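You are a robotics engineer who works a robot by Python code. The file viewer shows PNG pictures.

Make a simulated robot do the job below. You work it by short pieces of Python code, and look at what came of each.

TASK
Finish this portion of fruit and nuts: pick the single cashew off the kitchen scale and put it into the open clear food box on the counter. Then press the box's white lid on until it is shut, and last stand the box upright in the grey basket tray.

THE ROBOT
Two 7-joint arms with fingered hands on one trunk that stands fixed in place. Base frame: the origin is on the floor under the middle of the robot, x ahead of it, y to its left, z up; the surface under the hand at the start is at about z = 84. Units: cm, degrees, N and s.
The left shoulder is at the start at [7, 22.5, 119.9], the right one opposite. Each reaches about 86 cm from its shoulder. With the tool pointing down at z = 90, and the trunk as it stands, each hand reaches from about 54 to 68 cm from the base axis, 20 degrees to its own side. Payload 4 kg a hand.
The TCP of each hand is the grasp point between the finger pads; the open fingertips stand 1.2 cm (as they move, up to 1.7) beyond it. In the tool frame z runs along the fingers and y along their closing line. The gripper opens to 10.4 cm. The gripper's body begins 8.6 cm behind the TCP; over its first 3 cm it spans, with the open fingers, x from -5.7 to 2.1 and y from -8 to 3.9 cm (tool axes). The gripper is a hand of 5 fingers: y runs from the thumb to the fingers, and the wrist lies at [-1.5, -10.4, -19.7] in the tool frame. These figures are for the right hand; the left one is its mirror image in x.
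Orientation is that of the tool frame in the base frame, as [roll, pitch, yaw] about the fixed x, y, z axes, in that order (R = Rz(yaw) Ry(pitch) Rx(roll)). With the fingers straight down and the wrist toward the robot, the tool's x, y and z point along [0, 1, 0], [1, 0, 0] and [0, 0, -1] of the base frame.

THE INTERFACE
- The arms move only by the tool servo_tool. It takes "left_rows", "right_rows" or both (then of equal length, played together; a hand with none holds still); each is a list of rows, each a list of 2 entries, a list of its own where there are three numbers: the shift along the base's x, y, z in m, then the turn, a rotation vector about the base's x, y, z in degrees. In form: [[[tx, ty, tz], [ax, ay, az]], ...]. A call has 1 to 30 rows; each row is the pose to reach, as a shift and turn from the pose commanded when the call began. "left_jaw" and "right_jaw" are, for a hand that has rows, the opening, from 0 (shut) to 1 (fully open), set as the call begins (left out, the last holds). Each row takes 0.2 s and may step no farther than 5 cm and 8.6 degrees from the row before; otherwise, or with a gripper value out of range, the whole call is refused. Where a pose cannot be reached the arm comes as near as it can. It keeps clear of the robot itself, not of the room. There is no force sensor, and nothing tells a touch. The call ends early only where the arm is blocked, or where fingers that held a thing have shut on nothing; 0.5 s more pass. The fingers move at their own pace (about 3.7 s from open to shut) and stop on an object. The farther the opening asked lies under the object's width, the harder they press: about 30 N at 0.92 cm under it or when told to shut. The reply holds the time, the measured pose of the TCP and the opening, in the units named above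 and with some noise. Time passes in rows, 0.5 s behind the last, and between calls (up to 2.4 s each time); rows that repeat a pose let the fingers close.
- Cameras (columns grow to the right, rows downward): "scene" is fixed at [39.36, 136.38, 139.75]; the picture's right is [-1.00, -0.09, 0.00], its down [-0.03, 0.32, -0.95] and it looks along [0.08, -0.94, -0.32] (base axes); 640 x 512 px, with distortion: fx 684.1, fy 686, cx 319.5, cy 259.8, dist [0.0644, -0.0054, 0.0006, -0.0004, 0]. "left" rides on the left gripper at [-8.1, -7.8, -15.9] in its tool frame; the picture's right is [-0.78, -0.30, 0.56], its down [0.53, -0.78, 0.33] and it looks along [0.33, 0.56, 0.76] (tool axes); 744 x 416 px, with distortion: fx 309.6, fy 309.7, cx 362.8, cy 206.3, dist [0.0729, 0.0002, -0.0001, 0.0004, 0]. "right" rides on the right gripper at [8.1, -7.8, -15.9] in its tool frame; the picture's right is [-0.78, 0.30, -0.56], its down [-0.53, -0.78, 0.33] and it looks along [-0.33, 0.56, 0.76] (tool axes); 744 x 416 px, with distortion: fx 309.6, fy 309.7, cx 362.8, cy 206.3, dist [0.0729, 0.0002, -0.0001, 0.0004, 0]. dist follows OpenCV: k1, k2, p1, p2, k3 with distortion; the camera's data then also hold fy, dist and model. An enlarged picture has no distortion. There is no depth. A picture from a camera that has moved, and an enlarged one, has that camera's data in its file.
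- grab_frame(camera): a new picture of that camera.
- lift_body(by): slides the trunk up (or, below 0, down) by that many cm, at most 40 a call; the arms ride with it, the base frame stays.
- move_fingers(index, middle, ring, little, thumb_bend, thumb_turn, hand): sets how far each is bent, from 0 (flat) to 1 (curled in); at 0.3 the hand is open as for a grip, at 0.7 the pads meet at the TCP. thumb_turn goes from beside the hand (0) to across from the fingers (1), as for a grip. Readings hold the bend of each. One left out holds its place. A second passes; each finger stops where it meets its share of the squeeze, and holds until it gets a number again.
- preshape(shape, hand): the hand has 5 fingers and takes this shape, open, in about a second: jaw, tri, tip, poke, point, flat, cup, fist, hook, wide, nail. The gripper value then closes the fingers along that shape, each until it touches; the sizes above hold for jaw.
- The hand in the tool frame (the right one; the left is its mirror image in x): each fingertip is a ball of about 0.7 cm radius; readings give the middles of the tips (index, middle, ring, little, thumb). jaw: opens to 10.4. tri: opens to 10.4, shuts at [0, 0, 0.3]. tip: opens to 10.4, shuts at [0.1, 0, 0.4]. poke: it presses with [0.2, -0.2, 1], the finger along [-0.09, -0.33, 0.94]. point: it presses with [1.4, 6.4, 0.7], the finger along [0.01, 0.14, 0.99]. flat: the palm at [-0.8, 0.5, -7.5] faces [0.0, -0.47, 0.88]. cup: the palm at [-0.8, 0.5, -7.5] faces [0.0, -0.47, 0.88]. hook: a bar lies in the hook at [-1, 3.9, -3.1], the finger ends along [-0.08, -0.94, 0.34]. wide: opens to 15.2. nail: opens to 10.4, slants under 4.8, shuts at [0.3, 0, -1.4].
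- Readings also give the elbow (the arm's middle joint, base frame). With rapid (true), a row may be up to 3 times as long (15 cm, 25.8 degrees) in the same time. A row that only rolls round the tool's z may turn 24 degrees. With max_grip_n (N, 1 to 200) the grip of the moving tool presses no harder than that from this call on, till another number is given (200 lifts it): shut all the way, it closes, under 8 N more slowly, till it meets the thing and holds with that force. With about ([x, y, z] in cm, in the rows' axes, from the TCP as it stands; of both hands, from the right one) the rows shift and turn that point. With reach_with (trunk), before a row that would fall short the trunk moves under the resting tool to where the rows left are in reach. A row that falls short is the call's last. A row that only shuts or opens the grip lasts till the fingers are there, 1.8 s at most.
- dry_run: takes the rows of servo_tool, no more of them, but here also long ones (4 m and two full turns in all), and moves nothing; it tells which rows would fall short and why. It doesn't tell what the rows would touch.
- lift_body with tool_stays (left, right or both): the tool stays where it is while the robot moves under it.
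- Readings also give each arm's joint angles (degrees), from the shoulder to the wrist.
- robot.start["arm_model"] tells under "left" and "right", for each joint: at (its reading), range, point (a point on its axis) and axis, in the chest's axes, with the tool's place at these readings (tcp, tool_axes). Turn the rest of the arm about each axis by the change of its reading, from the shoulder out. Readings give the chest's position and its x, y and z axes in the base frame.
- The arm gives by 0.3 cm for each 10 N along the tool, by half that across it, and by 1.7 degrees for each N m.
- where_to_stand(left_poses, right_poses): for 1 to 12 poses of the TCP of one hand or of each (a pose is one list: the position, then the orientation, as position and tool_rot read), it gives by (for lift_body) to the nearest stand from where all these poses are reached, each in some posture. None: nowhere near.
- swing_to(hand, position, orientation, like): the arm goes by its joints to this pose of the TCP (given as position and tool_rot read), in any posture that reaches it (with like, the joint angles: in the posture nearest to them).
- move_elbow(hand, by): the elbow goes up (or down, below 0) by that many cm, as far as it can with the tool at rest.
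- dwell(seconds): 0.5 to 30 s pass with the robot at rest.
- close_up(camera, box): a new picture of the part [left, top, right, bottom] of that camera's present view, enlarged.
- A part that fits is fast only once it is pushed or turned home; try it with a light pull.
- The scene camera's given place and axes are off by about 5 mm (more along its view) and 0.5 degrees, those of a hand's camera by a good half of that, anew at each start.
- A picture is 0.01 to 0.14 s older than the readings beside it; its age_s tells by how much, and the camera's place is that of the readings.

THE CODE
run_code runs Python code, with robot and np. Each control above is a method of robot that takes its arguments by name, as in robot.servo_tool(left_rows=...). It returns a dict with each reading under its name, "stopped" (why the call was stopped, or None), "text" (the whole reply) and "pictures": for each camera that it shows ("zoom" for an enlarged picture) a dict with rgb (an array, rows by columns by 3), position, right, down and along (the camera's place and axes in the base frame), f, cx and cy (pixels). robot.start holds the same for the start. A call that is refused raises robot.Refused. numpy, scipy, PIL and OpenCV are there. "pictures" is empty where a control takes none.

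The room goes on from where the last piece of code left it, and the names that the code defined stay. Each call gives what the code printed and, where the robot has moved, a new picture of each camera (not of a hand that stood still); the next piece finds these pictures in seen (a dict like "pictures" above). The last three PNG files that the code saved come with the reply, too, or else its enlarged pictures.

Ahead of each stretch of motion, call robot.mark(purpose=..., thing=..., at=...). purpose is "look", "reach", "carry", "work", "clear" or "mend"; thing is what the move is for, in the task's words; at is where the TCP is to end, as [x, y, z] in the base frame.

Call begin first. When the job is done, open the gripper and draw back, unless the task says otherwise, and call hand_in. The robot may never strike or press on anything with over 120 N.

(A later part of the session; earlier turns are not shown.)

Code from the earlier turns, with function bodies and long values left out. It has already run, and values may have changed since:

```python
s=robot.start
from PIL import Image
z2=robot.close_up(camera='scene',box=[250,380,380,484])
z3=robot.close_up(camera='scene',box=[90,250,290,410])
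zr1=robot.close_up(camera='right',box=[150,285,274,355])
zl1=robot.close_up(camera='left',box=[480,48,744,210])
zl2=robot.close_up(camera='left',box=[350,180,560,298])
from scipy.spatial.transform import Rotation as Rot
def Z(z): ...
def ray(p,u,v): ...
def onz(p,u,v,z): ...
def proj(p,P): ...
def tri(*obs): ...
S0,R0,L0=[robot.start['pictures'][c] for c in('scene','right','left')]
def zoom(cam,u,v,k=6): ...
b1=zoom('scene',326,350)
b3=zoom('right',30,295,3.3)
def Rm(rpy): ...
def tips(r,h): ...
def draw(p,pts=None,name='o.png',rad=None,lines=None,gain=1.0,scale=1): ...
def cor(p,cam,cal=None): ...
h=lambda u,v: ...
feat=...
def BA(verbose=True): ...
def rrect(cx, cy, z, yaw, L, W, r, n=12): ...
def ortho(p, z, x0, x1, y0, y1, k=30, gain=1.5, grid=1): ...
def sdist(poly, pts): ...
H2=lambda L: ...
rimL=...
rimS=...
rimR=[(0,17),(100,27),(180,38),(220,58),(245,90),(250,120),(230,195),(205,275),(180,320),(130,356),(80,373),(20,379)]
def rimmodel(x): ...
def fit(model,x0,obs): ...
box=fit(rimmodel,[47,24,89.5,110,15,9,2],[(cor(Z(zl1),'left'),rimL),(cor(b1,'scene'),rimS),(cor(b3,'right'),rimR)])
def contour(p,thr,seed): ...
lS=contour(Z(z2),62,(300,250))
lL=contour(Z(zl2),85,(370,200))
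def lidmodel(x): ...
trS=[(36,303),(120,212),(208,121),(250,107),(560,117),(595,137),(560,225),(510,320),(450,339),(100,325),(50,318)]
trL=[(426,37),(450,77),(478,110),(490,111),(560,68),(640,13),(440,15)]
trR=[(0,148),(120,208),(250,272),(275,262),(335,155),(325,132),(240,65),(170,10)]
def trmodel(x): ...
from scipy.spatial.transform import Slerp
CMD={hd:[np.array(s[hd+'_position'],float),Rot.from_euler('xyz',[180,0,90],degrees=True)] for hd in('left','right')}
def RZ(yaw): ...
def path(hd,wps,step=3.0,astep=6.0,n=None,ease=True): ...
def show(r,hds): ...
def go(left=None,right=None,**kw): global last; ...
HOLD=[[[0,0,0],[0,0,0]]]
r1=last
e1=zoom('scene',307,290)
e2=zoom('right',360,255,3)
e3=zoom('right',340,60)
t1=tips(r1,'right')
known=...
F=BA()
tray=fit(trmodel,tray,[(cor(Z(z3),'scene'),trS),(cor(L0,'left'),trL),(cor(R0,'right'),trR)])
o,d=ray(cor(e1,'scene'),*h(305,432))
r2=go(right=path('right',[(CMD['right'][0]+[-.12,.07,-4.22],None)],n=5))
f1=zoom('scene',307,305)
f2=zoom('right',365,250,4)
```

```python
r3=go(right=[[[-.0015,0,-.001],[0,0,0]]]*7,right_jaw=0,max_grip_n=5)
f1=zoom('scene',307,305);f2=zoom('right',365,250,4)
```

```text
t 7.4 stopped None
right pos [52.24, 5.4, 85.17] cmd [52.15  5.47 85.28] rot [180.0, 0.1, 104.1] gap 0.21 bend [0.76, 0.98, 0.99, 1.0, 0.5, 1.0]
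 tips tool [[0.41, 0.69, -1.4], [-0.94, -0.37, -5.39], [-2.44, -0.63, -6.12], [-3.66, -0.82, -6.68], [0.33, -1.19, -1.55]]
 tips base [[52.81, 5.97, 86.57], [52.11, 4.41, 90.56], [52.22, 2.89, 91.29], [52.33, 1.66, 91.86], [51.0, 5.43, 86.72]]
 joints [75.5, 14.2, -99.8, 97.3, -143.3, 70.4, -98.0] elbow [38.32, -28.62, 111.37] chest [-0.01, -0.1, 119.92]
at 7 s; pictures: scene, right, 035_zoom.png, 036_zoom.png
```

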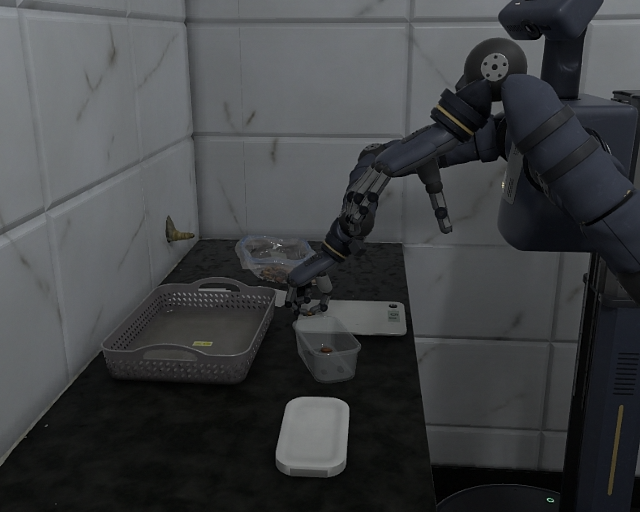

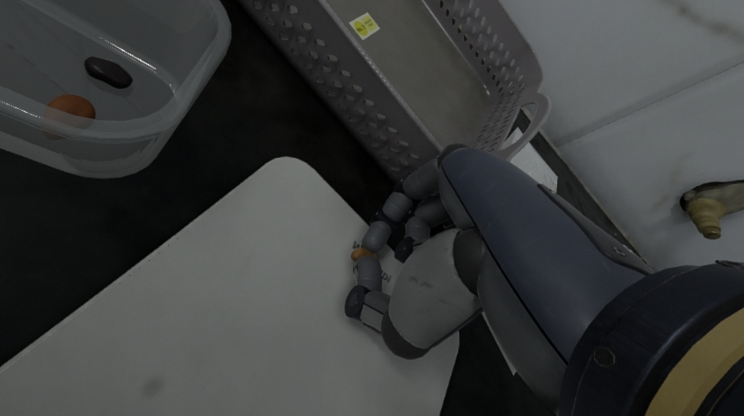

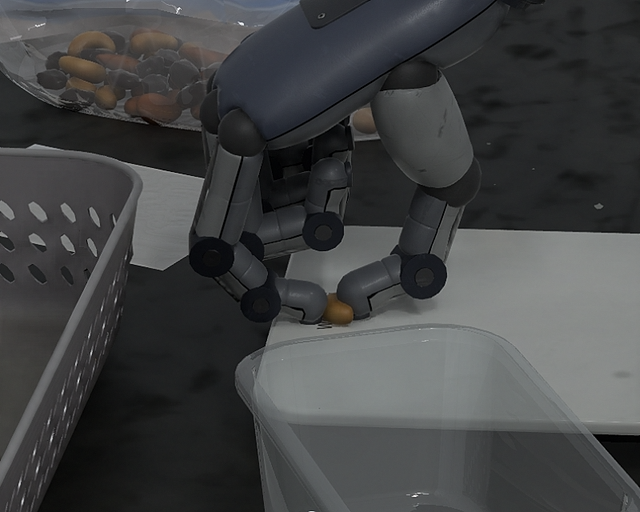

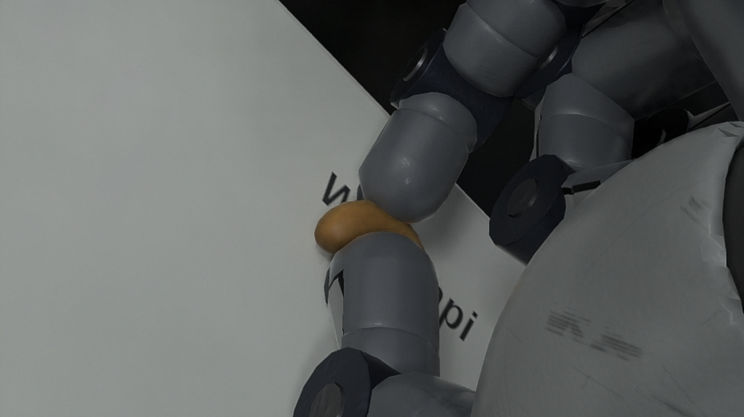

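```python
robot.mark(purpose='carry',thing='cashew',at=[47.1,24.3,86.5])
r4=go(right=[[[0,0,.008*i],[0,0,0]] for i in range(1,8)])
f1=zoom('scene',307,290);f2=zoom('right',365,250,4)
box=fit(rimmodel,box,[(cor(Z(zl1),'left'),rimL),(cor(b1,'scene'),rimS),(cor(b3,'right'),rimR)])
```

```text
t 9.2 stopped None
right pos [52.29, 5.32, 90.91] cmd [52.15  5.47 90.88] rot [180.0, 0.1, 104.1] gap 0.2 bend [0.76, 1.0, 1.0, 1.0, 0.5, 1.0]
 tips tool [[0.41, 0.69, -1.4], [-0.93, -0.3, -5.78], [-2.5, -0.53, -6.36], [-3.72, -0.59, -7.01], [0.33, -1.19, -1.55]]
 tips base [[52.86, 5.89, 92.31], [52.22, 4.35, 96.69], [52.38, 2.78, 97.27], [52.62, 1.58, 97.93], [51.05, 5.35, 92.46]]
 joints [81.0, 15.2, -96.3, 101.2, -137.0, 74.6, -99.8] elbow [38.7, -29.24, 114.62] chest [-0.03, -0.1, 119.92]
[ 47.1   24.31  90.04 112.2   16.36   9.08   2.7 ] rms 0.043
at 9 s; pictures: scene, right, 039_zoom.png, 040_zoom.png
```

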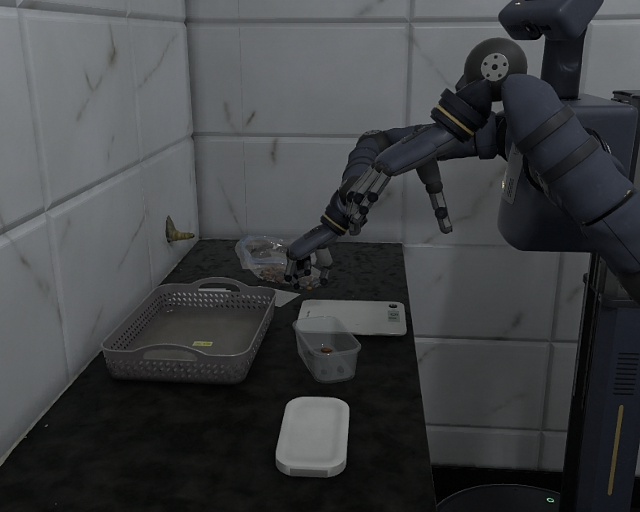

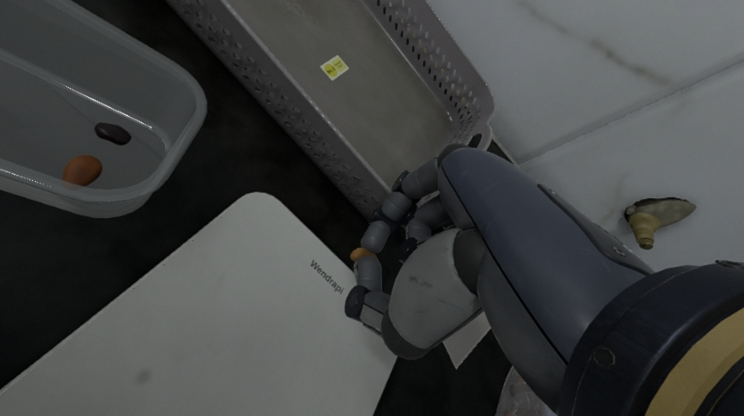

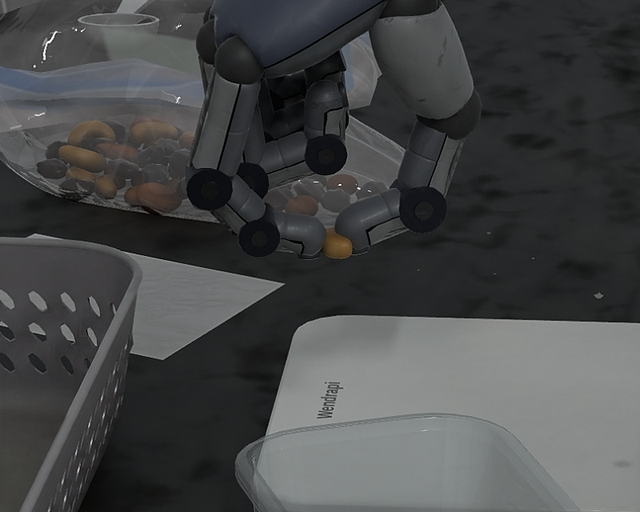

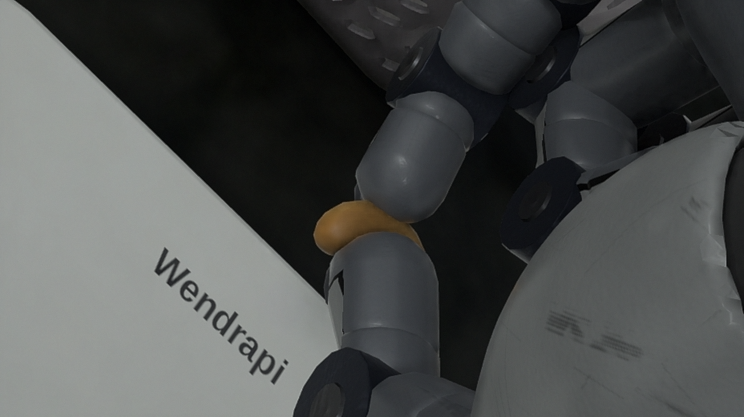

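```python
def chain(pts,rs,n=5):
    out=[]
    for (a,ra),(b,rb) in zip(zip(pts,rs),zip(pts[1:],rs[1:])):
        for u in np.linspace(0,1,n): out.append([*(np.array(a)*(1-u)+np.array(b)*u),ra*(1-u)+rb*u])
    return out
HM=np.array(chain([(.4,1.5,-1.35),(.5,3.3,-1.6),(.7,4.7,-3.7),(1,3.3,-8.1)],[.85,1.1,1.15,1.1])+chain([(.3,-1.6,-1.5),(.3,-3.9,-2.4),(0,-4.5,-5.6),(0,-2.7,-9.5)],[.9,1.2,1.3,1.6])
 +chain([(-1,.7,-3.9),(-1,3.3,-3.1),(-1,3.5,-8.3)],[1.1,1.15,1.1])+chain([(-2.6,.5,-4.1),(-2.8,3,-3.5),(-2.8,3.3,-8.3)],[1.1,1.15,1.1])+chain([(-4,.4,-5.2),(-4.3,2.4,-4.8),(-4.6,3,-8.5)],[1.1,1.1,1.1]))
def sd2(P,b,inset=0):
    c,s_=np.cos(np.radians(b[3])),np.sin(np.radians(b[3]))
    d=P[:,:2]-b[:2];q=np.abs(np.stack([d@[c,s_],d@[-s_,c]],1))-[b[4]/2-b[6],b[5]/2-b[6]]
    return np.linalg.norm(np.maximum(q,0),axis=1)+np.minimum(q.max(1),0)-b[6]+inset
def clear(p,R):
    P=p+R.apply(HM[:,:3]);d=sd2(P,box,.6+np.maximum(0,box[2]-P[:,2])*.1)
    return (np.hypot(np.minimum(d,0),np.maximum(P[:,2]-box[2],0))-HM[:,3]).min()
ct=np.array([.3,-.15,-1.05]);ub=np.array([np.cos(np.radians(box[3])),np.sin(np.radians(box[3])),0]);nb=np.array([ub[1],-ub[0],0])
opts={}
for yaw in(104,145,155,165,175):
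  for tilt in(0,15,25):
    R=RZ(yaw)*Rot.from_euler('y',-tilt,degrees=True);best=None
    for a in np.arange(-2,2.1,1):
      for b in np.arange(-1.5,1.6,.25):
        for z in np.arange(85.2,92,.1):
            c=np.r_[box[:2],z]+a*ub+b*nb;p=c-R.apply(ct)
            if clear(p,R)>.45:
                if best is None or z+.03*abs(a)<best[0]: best=(z+.03*abs(a),a,b,p)
                break
    p=best[3];opts[yaw,tilt]=(p,R)
    rv=(R*CMD['right'][1].inv()).as_rotvec(degrees=True).tolist();d=(p-CMD['right'][0])/100
    t=robot.dry_run(right_rows=[[[d[0],d[1],.01],rv],[d.tolist(),rv]])['text'].split('\n')[0]
    print(yaw,tilt,R.apply([1,0,0]),np.array(best[:3]),p,t[:140])
```

```text
104 0 [-0.24  0.97  0.  ] [90.6  0.  -1. ] [46.39 23.67 89.55] every row is in reach
104 15 [-0.23  0.94 -0.26] [90.6   0.   -0.75] [46.69 23.51 89.66] right hand would fall short: row 1, 2 (row 1: the arm would meet the robot's body; short by 2.0 cm and 2.0 degrees; no clear posture reaches
104 25 [-0.22  0.88 -0.42] [90.6   0.   -0.75] [46.73 23.36 89.78] right hand would fall short: row 1, 2 (row 1: the arm would meet the robot's body; short by 4.1 cm and 5.0 degrees; no clear posture reaches
145 0 [-0.82  0.57  0.  ] [90.3   0.   -0.25] [47.2  24.16 89.25] every row is in reach
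145 15 [-0.79  0.55 -0.26] [90.4   0.   -0.25] [47.42 24.01 89.46] every row is in reach
145 25 [-0.74  0.52 -0.42] [90.5   0.   -0.25] [47.54 23.92 89.68] every row is in reach
155 0 [-0.91  0.42  0.  ] [89.9  0.   0. ] [47.44 24.32 88.85] every row is in reach
155 15 [-0.88  0.41 -0.26] [90.1  0.   0. ] [47.67 24.21 89.16] every row is in reach
155 25 [-0.82  0.38 -0.42] [90.2   0.    0.25] [48.05 24.23 89.38] every row is in reach
165 0 [-0.97  0.26  0.  ] [89.4  0.   0. ] [47.43 24.37 88.35] every row is in reach
165 15 [-0.93  0.25 -0.26] [89.    0.    0.25] [47.91 24.4  88.06] every row is in reach
165 25 [-0.88  0.23 -0.42] [89.   0.   0.5] [48.29 24.46 88.18] every row is in reach
175 0 [-1.    0.09  0.  ] [89.2  0.  -0.5] [46.95 24.24 88.15] right hand would fall short: row 1, 2 (row 1: joint 7 at its end (1 is at the shoulder); short by 2.6 cm and 10.0 degrees; another posture o
175 15 [-0.96  0.08 -0.26] [88.5  0.   0. ] [47.67 24.41 87.56] every row is in reach
175 25 [-0.9   0.08 -0.42] [88.1  0.   0.5] [48.29 24.58 87.28] every row is in reach
at 9 s; pictures: scene
```

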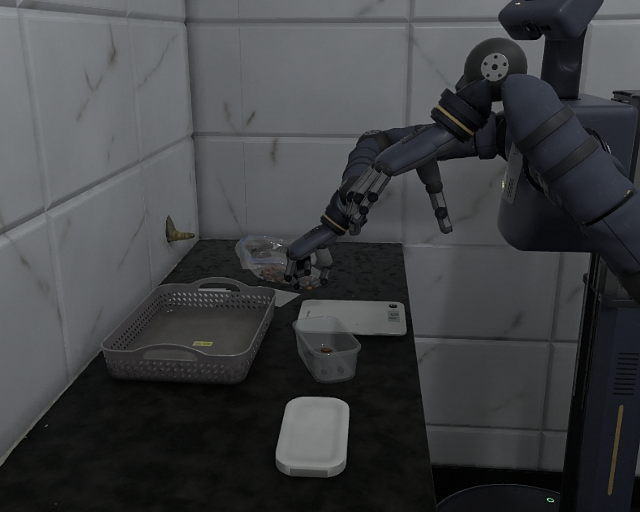

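```python
for yaw,tilt in((180,25),(185,25),(185,30),(190,30),(185,35),(190,35),(195,35),(195,40)):
    R=RZ(yaw)*Rot.from_euler('y',-tilt,degrees=True);best=None
    for a in np.arange(-2,2.1,1):
      for b in np.arange(-1.5,2.1,.25):
        for z in np.arange(85.4,92,.1):
            c=np.r_[box[:2],z]+a*ub+b*nb;p=c-R.apply(ct)
            if clear(p,R)>.45:
                if best is None or z+.03*abs(a)<best[0]: best=(z+.03*abs(a),a,b,p)
                break
    p=best[3];opts[yaw,tilt]=(p,R)
    rv=(R*CMD['right'][1].inv()).as_rotvec(degrees=True).tolist();d=(p-CMD['right'][0])/100
    t=robot.dry_run(right_rows=[[[d[0],d[1],.01],rv],[d.tolist(),rv]])['text'].split('\n')[0]
    print(yaw,tilt,np.array(best[:3]),p,t[:160])
```

```text
180 25 [87.9   0.    0.25] [48.05 24.55 87.08] every row is in reach
185 25 [87.6  0.   0. ] [47.8  24.52 86.78] every row is in reach
185 30 [87.6  0.   0.5] [48.33 24.71 86.84] every row is in reach
190 30 [87.2   0.    0.25] [48.08 24.68 86.44] every row is in reach
185 35 [87.6   0.    0.75] [48.63 24.81 86.91] every row is in reach
190 35 [87.2   0.    0.75] [48.61 24.88 86.51] every row is in reach
195 35 [86.7   0.    0.75] [48.58 24.95 86.01] every row is in reach
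195 40 [86.8   0.    1.25] [49.09 25.16 86.19] every row is in reach
at 9 s; pictures: scene
```

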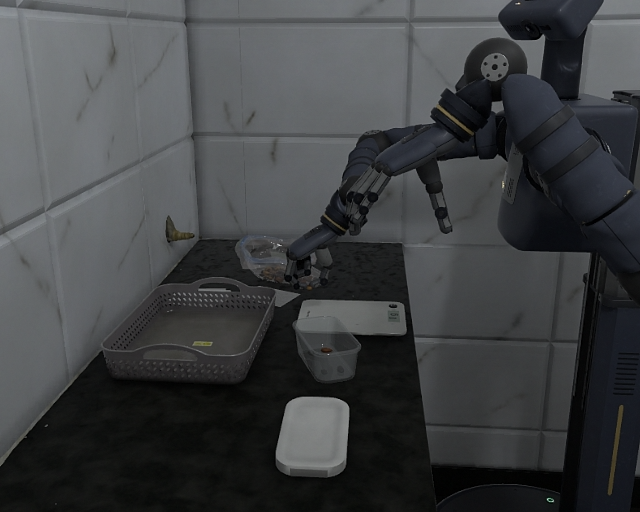

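```python
p,R=opts[190,30]
rows=path('right',[([50.2,15,92.3],Slerp([0,1],Rot.concatenate([CMD['right'][1],R]))(.5)),([p[0],p[1],90.8],R)],astep=6.5)
print(len(rows),robot.dry_run(right_rows=rows)['text'])
r5=go(right=rows)
f1=zoom('scene',326,335);f2=zoom('right',365,250,2)
```

```text
18 every row is in reach
right fingertips at the last pose, as now bent (base frame): [[47.1, 25.0, 91.7], [46.2, 23.9, 96.2], [47.2, 23.9, 97.6], [48.0, 23.9, 98.7], [47.4, 23.2, 91.9]]
t 13.3 stopped None
right pos [48.21, 24.43, 90.94] cmd [48.08 24.68 90.8 ] rot [-179.8, 30.1, -170.0] gap 0.2 bend [0.76, 1.0, 1.0, 1.0, 0.5, 1.0]
 tips tool [[0.41, 0.69, -1.4], [-0.93, -0.3, -5.78], [-2.5, -0.53, -6.36], [-3.72, -0.59, -7.01], [0.33, -1.19, -1.55]]
 tips base [[47.05, 24.93, 91.94], [46.2, 23.79, 96.41], [47.29, 23.75, 97.7], [48.01, 23.82, 98.87], [47.37, 23.08, 92.12]]
 joints [94.7, -8.7, -114.1, 83.7, -120.6, 27.6, -172.0] elbow [39.09, -15.49, 121.32] chest [-0.0, 0.11, 119.25]
at 13 s; pictures: scene, right, 069_zoom.png, 070_zoom.png
```

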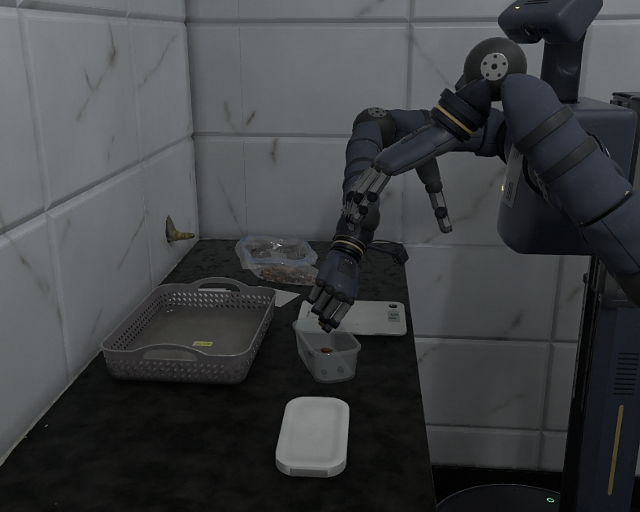

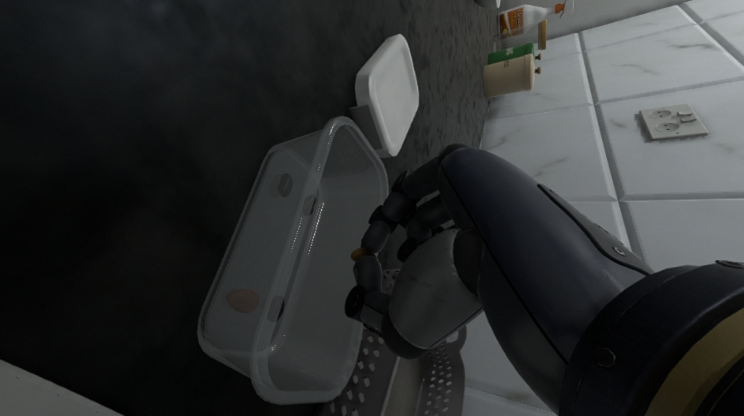

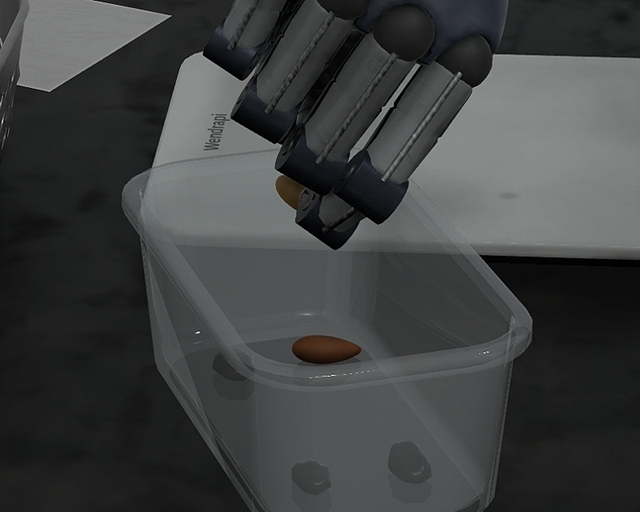

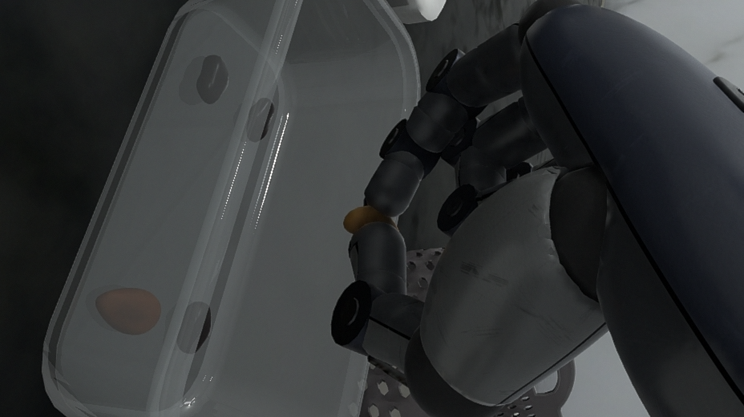

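```python
g1=zoom('right',388,95,3);R5=seen['right']
draw(g1,name='o1.png',gain=1.8,scale=2)
P=np.array(r5['right_position'])+HM[:,:3]@Rm(r5['right_tool_rot']).T
draw(cor(f1,'scene'),P,'o2.png',1.1,lines=np.split(rimmodel(box),3),gain=1.5)
draw(cor(R5,'right'),name='o3.png',lines=np.split(rimmodel(box),3),gain=2,scale=2)
print(robot.dry_run(right_rows=[[[0,0,-.043],[0,0,0]]])['text'])
print([round(clear(np.array(r5['right_position'])-[0,0,dz],R),2) for dz in(3,3.5,4,4.3,4.6)])
```

```text
every row is in reach
right fingertips at the last pose, as now bent (base frame): [[47.0, 24.9, 87.5], [46.2, 23.9, 91.9], [47.2, 23.9, 93.3], [48.0, 23.9, 94.4], [47.4, 23.2, 87.6]]
[np.float64(1.17), np.float64(0.94), np.float64(0.69), np.float64(0.56), np.float64(0.46)]
at 13 s; pictures: scene, o1.png, o2.png, o3.png
```

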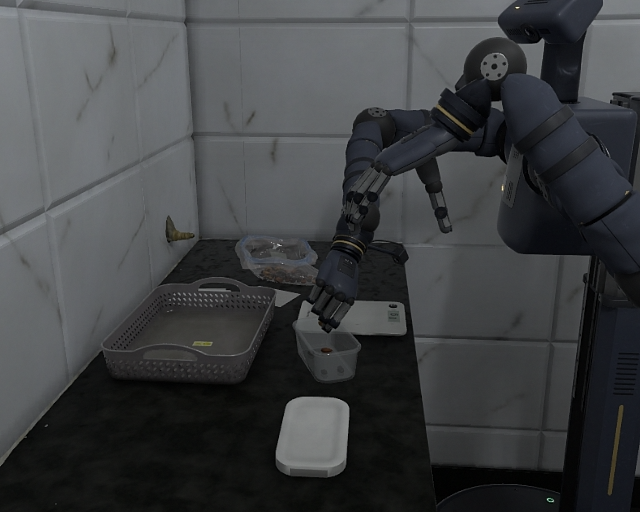

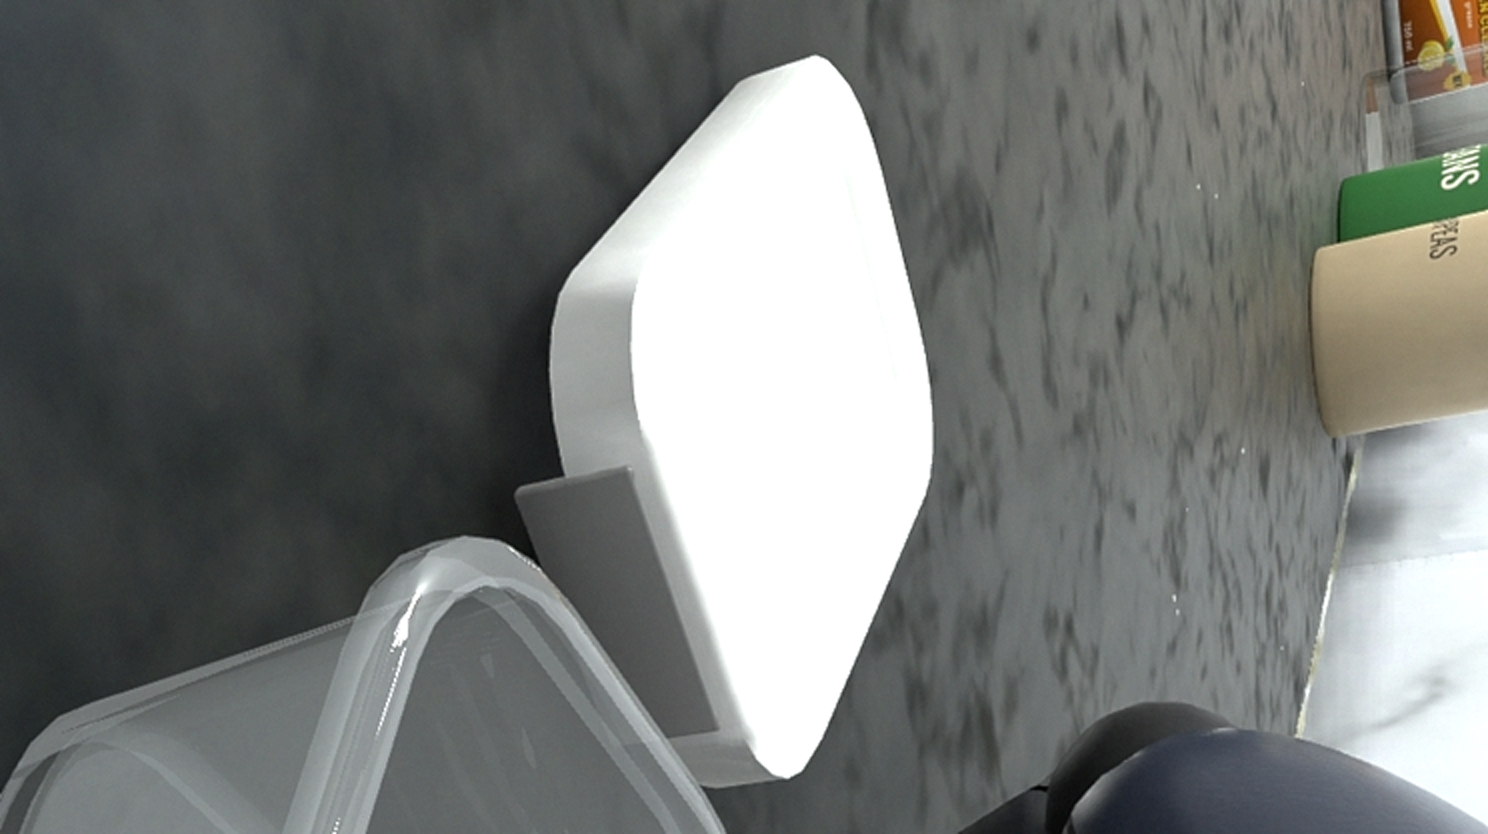

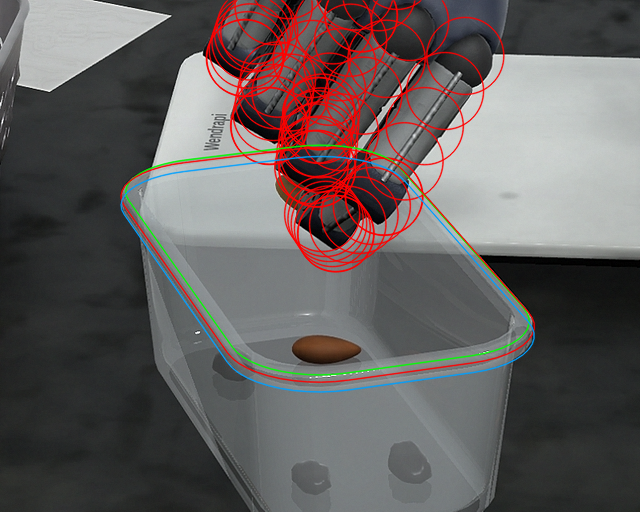

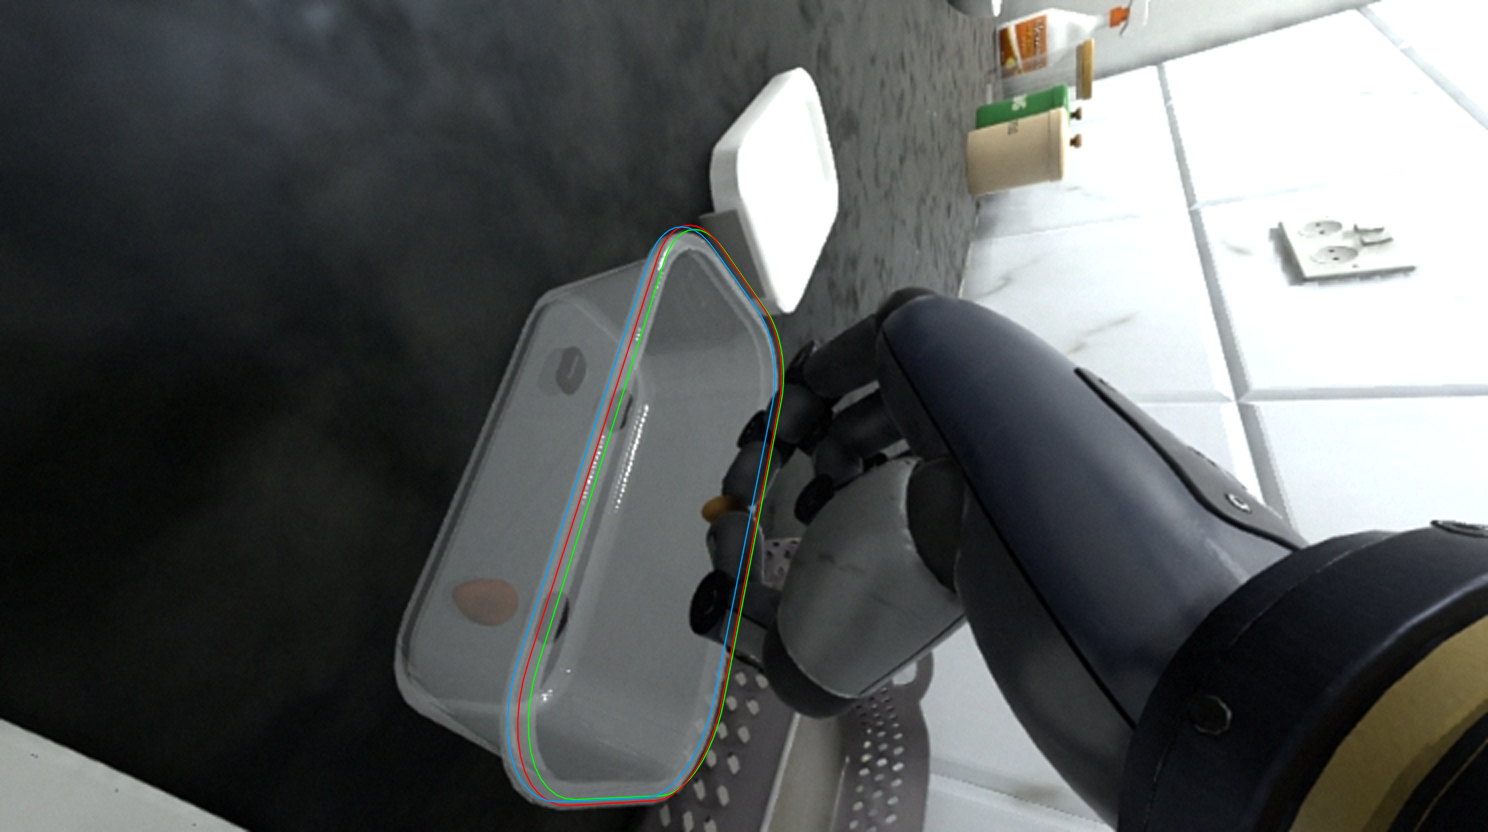

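```python
r6=go(right=path('right',[(CMD['right'][0]+[0,0,-4.3],None)],n=4))
g2=zoom('right',420,85,3);R6=robot.grab_frame(camera='right')['pictures']['right']
if not r6['stopped']:
    robot.mark(purpose='clear',thing='cashew',at=[48.1,24.7,93])
    r7=go(right=HOLD*2,right_jaw=1.7/10.4)
f1=zoom('scene',326,345);f2=zoom('right',340,250,2)
```

```text
t 14.6 stopped None
right pos [48.32, 24.42, 86.42] cmd [48.08 24.68 86.5 ] rot [-179.9, 30.1, -170.1] gap 0.2 bend [0.76, 1.0, 1.0, 1.0, 0.5, 1.0]
 tips tool [[0.41, 0.69, -1.4], [-0.93, -0.3, -5.78], [-2.5, -0.53, -6.36], [-3.72, -0.59, -7.01], [0.33, -1.19, -1.55]]
 tips base [[47.16, 24.92, 87.42], [46.31, 23.77, 91.89], [47.4, 23.73, 93.18], [48.13, 23.8, 94.35], [47.48, 23.07, 87.6]]
 joints [88.0, -9.0, -115.0, 80.4, -126.7, 26.9, -171.5] elbow [39.32, -15.51, 117.21] chest [0.01, 0.18, 119.23]
t 16.1 stopped None
right pos [48.33, 24.42, 86.39] cmd [48.08 24.68 86.5 ] rot [-179.9, 30.1, -170.1] gap 1.72 bend [0.72, 0.93, 0.95, 0.97, 0.5, 1.0]
 tips tool [[0.2, 1.62, -1.32], [-0.89, -0.42, -4.76], [-2.49, -0.62, -5.58], [-3.72, -0.8, -6.18], [0.26, -1.72, -1.54]]
 tips base [[47.23, 25.87, 87.43], [46.81, 23.74, 90.96], [47.8, 23.71, 92.47], [48.58, 23.66, 93.6], [47.64, 22.56, 87.59]]
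 joints [88.0, -9.1, -115.0, 80.4, -126.8, 26.9, -171.5] elbow [39.07, -15.49, 117.46] chest [0.01, 0.17, 119.23]
at 16 s; pictures: scene, right, 076_zoom.png, 079_zoom.png, 080_zoom.png
```

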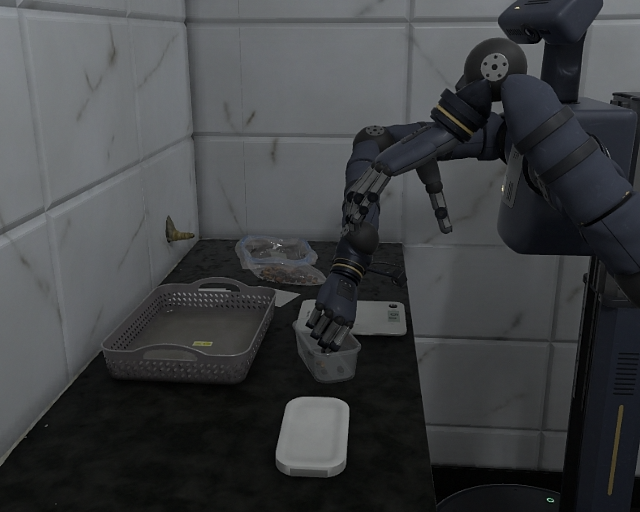

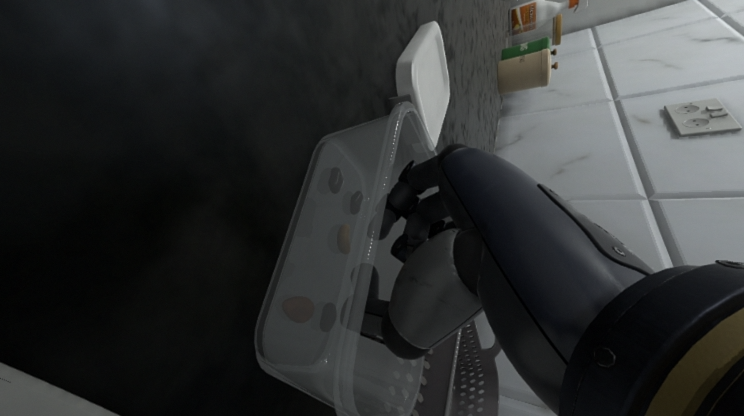

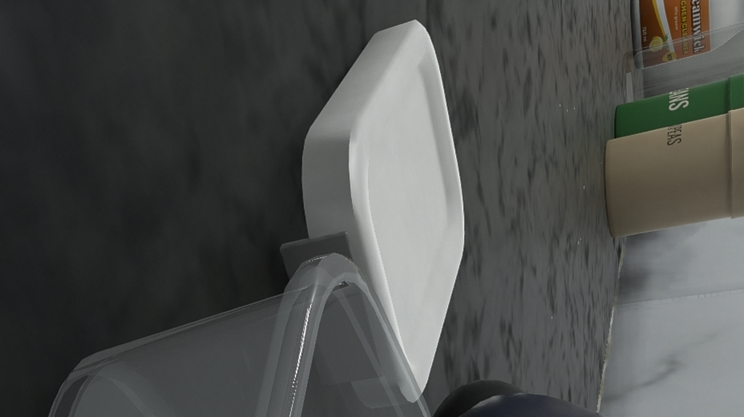

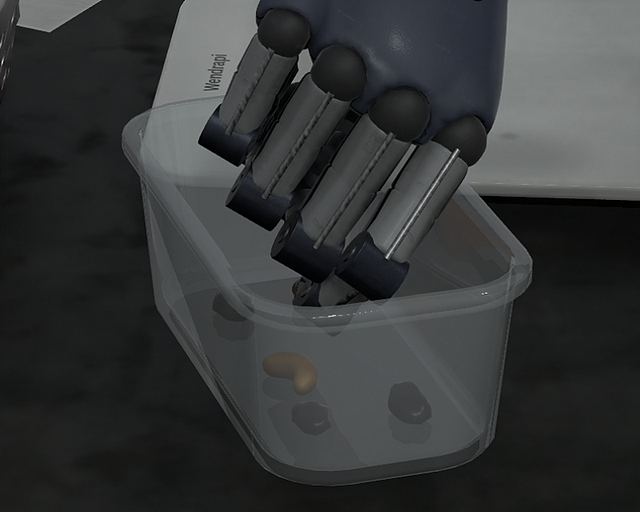

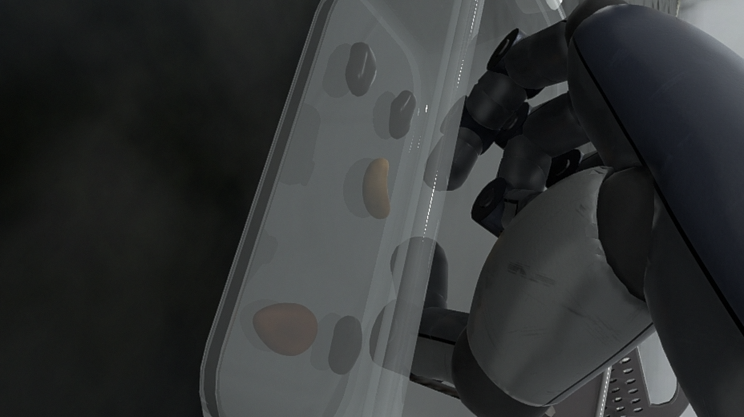

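```python
feat['alm'].append(('right',f2,(285,328),2));feat['r3'].append(('right',f2,(345,345),2));feat['r2'].append(('right',f2,(361,69),2));feat['r1'].append(('right',f2,(402,114),2))
f2_box=f2
F=BA()
print('tab top near',tri((cor(g1,'right'),*h(630,466)),(cor(g2,'right'),346,232)))
print('tab bottom near',tri((cor(g1,'right'),*h(516,491)),(cor(g2,'right'),281,245),(cor(Z(zl2),'left'),*h(1141,337))))
def lidparts(x):
    cx,cy,cz,yaw,pit,rol,L,W,r,H=x[:10]
    R=Rot.from_euler('xyz',[rol,pit,yaw],degrees=True)
    parts=[rrect(0,0,0,0,L-.5,W-.5,r-.25),rrect(0,0,-.15,0,L,W,r),rrect(0,0,-H,0,L,W,r)]
    return [R.apply(q)+[cx,cy,cz] for q in parts]
lidm=lambda x:np.vstack(lidparts(x))
lS2=np.array([q for q in lS if not(190<q[0]<390 and q[1]>440)]);lL2=np.array([q for q in lL if not(q[0]>488 and q[1]<175)])
lG1=H2([(816,56),(780,66),(745,79),(660,172),(572,272),(553,330),(551,390),(561,465),(850,88),(880,160),(910,285),(932,400),(930,480),(880,610),(820,735),(790,777),(730,785)])
lG2=[(415,20),(395,25),(375,34),(340,82),(308,130),(302,170),(307,228),(432,42),(448,110),(464,205),(463,250),(445,320),(425,385)]
lid=fit(lidm,[47,49,86,90,2,0,17,9.6,2.9,1.7],[(cor(Z(z2),'scene'),lS2[::3]),(cor(Z(zl2),'left'),lL2[::3]),(cor(g1,'right'),lG1),(cor(g2,'right'),lG2)])
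draw(cor(Z(z2),'scene'),name='o1.png',lines=lidparts(lid),scale=2)
draw(cor(Z(zl2),'left'),name='o2.png',lines=lidparts(lid),scale=2)
draw(cor(g2,'right'),name='o3.png',lines=lidparts(lid),scale=2,gain=1.3)
```

```text
{'scene': array([ 0.17, -0.31,  0.09,  0.56,  0.4 ,  0.23]), 'left': array([-0.16,  0.  ,  0.27, -0.21,  0.08, -0.13]), 'right': array([-0.29,  0.28, -0.08,  0.07, -0.36,  0.12])} 21.669953678066488
[ 0.33 -0.61  0.09  1.13  0.8   0.47 -0.53  0.01  0.92 -0.71  0.26 -0.43 -0.97  0.94 -0.27  0.24 -1.19  0.39 -0.9  -0.14  0.51  0.83  0.57 -0.94
 -0.26  0.5  -0.37 -0.35 -0.33 -0.65  0.    0.11 -0.75 -1.37 -0.82  0.62  0.32 -0.49 -0.05  0.7  -0.43 -0.    0.92 -0.13  2.12 -1.3  -0.81 -0.44
 -0.78  1.83 -0.14 -0.19  0.17  0.13 -0.1  -0.24 -0.06  0.23  0.35 -0.14 -0.14  0.24  0.2  -0.46 -0.01  0.29 -0.07 -0.01  0.37  0.12 -0.15 -0.39
  0.09  0.16  0.42  0.04 -0.13  0.08  0.22 -0.51 -0.03  0.25 -0.11  0.11 -0.12  0.33  0.33  0.55  0.47  0.01  0.25  0.03 -0.58  0.22  0.75  0.96
  0.66 -0.34 -0.35  0.56  0.7  -0.6   0.44 -0.67 -0.35  0.44  0.29 -1.35 -0.14 -1.19 -0.58 -0.13 -0.07  0.32 -0.14  0.05  0.08  0.02  0.02 -0.05
 -1.01  0.11 -0.55  0.21  0.48  0.41 -0.71 -0.03 -0.67 -0.27  0.52  0.83]
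l1 [69.58 18.48 84.14] [0.07 0.06 0.07]
l2 [69.59 16.63 84.12] [0.07 0.06 0.07]
l3 [73.17 18.5  84.15] [0.08 0.07 0.07]
l4 [73.2  16.65 84.13] [0.08 0.07 0.07]
alm [47.34 19.8  84.65] [0.05 0.05 0.07]
r3 [50.11 21.02 84.58] [0.06 0.05 0.08]
r1 [47.16 28.37 84.57] [0.06 0.07 0.07]
r2 [44.34 27.31 84.63] [0.05 0.07 0.07]
cas [52.44  5.74 86.05] [0.07 0.07 0.12]
pap [59.07 -2.76 83.99] [0.09 0.11 0.15]
idot [52.5   3.37 85.71] [0.05 0.05 0.09]
W [52.47  6.65 85.78] [0.05 0.04 0.09]
tab top near (array([45.05, 41.32, 85.55]), [0.03, 0.03])
tab bottom near (array([44.69, 40.46, 83.78]), [0.06, 0.06, 0.08])
[47.08 48.96 85.91 89.92  3.52 -0.64 17.44  9.77  3.36  1.52] rms 0.066
at 16 s; pictures: o1.png, o2.png, o3.png
```

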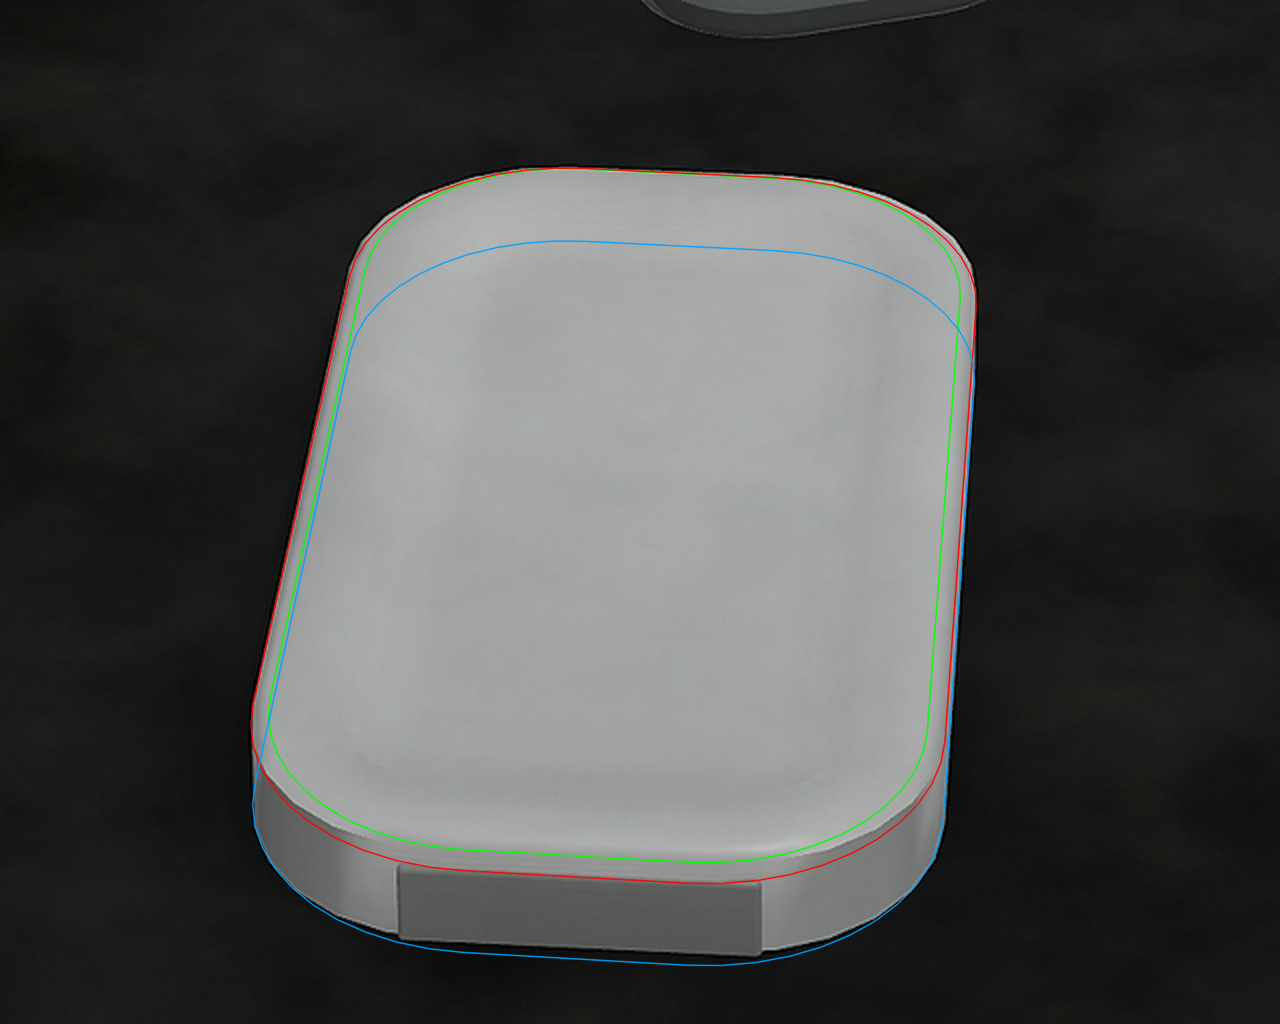

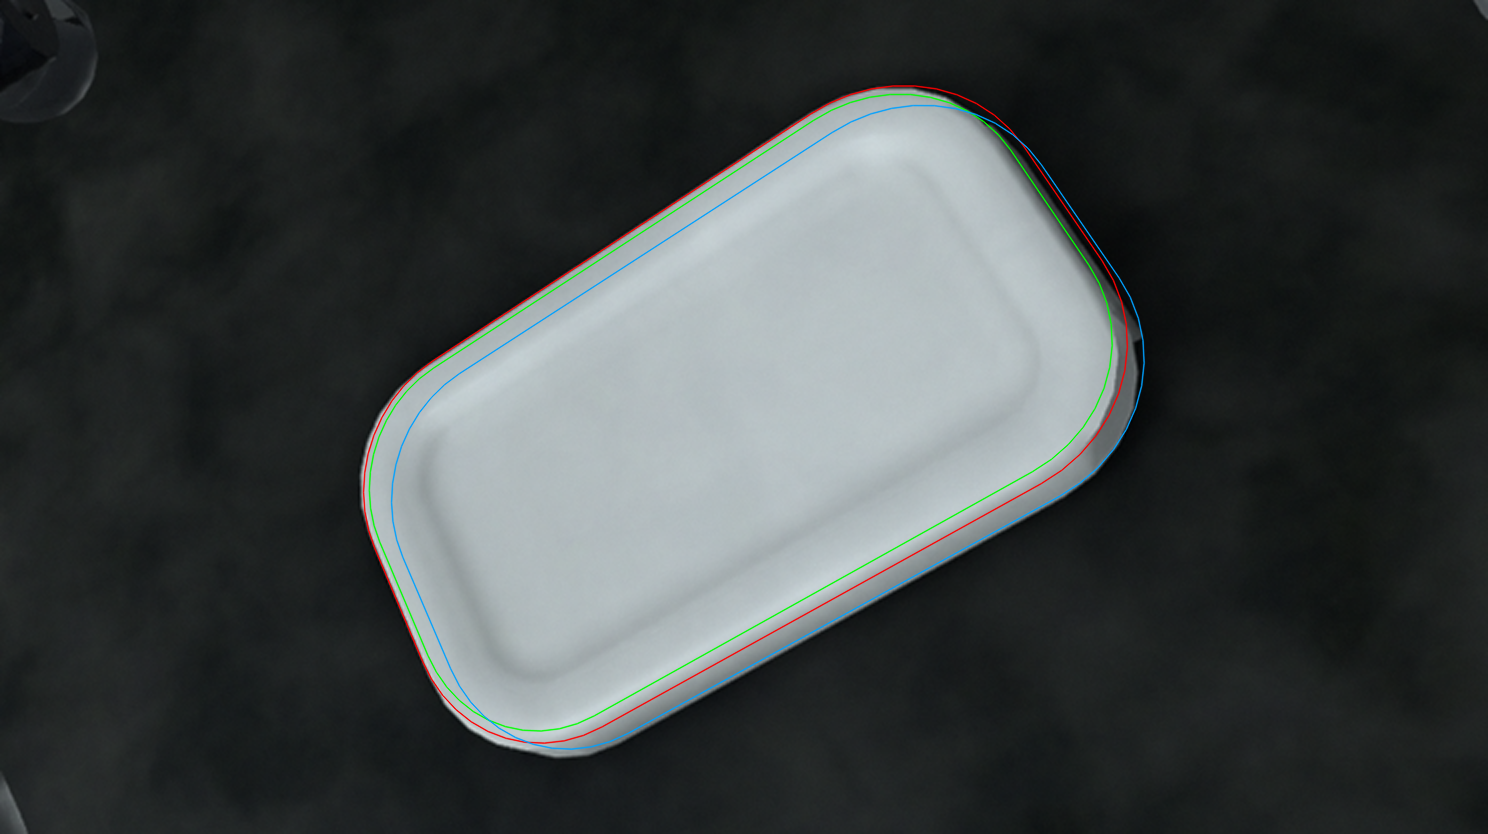

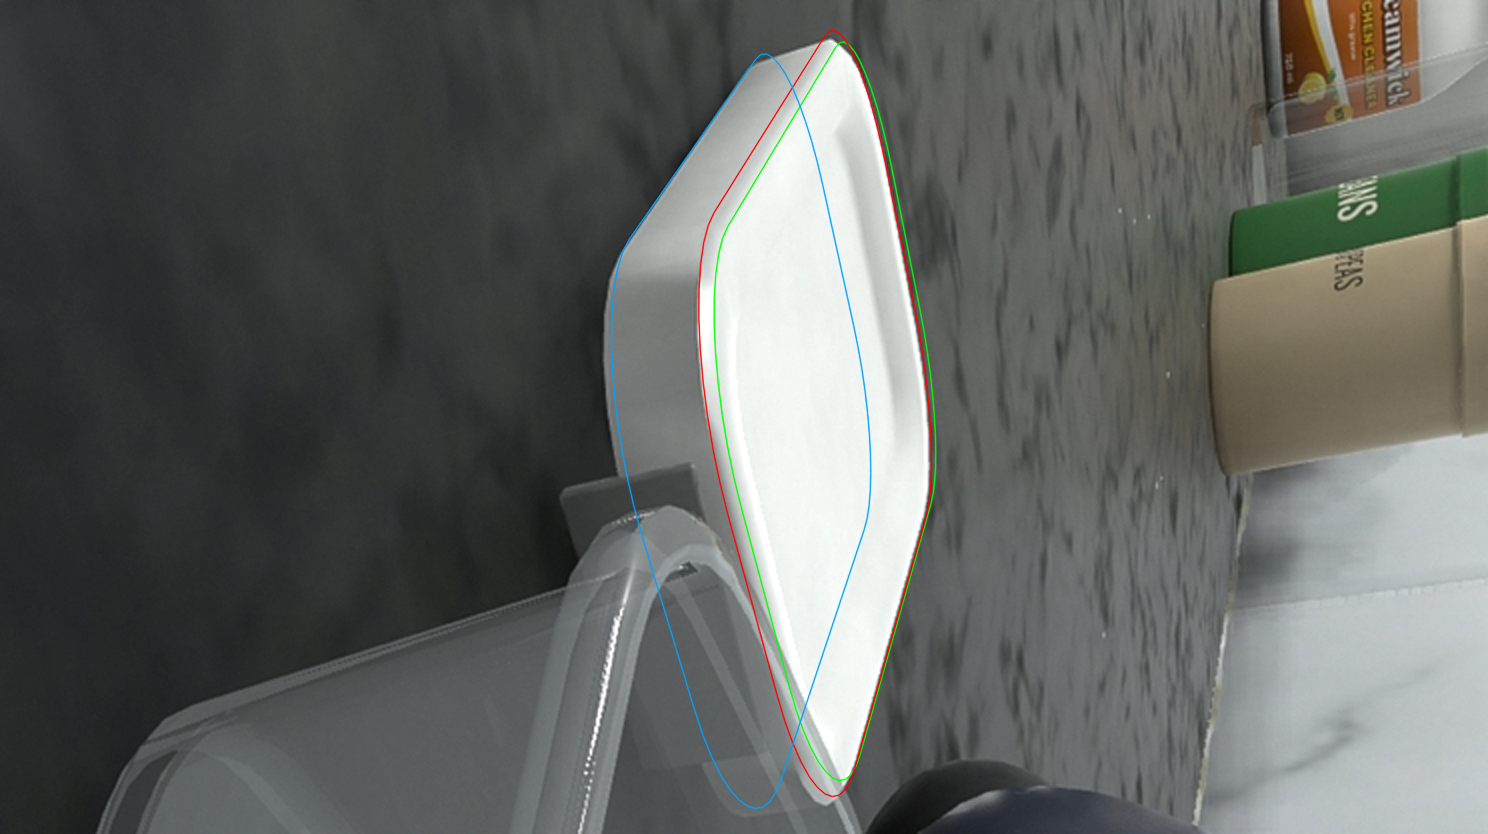

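```python
def camat(hd,p,R):
    p0=robot.start['pictures'][hd];R0_=Rm(s[hd+'_tool_rot']);M=R.as_matrix()@R0_.T
    q=dict(p0);q['position']=np.array(p)+M@(p0['position']-np.array(s[hd+'_position']))
    for k in('right','down','along'): q[k]=M@p0[k]
    return q
B=np.vstack([rrect(box[0],box[1],92,box[3],17.5,10,3),rrect(box[0],box[1],84,box[3],14,7,2)])
for p,yaw,tilt in(((44,0,95),150,20),((44,2,94),150,25),((42,2,94),160,25),((42,2,94),170,30),((44,0,95),130,10),((42,3,94),140,20)):
    R=RZ(yaw)*Rot.from_euler('y',-tilt,degrees=True);c=camat('right',p,R);q=proj(c,B)
    rows=path('right',[(CMD['right'][0]+[0,0,5],None),(CMD['right'][0]+[-1,-4,7.5],None),(p,R)])
    print(p,yaw,tilt,c['position'],q.min(0),q.max(0),len(rows),robot.dry_run(right_rows=rows)['text'].split('\n')[0][:150])
```

```text
(44, 0, 95) 150 20 [ 29.05  -0.22 107.34] [ 241.2  -166.98] [392.05  97.4 ] 13 every row is in reach
(44, 2, 94) 150 25 [ 28.16   2.29 105.18] [ 248.2  -176.75] [400.31 104.27] 13 every row is in reach
(42, 2, 94) 160 25 [ 26.35  -0.46 105.18] [304.59 -72.26] [420.08 138.15] 13 every row is in reach
(42, 2, 94) 170 30 [ 26.11  -2.98 103.93] [326.19 -21.36] [425.16 165.38] 13 every row is in reach
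(44, 0, 95) 130 10 [ 31.38   3.12 109.39] [  77.37 -258.25] [339.33  88.66] 18 every row is in reach
(42, 3, 94) 140 20 [ 27.24   5.38 106.34] [ 218.25 -183.56] [395.38 110.33] 15 every row is in reach
at 16 s; pictures: scene
```

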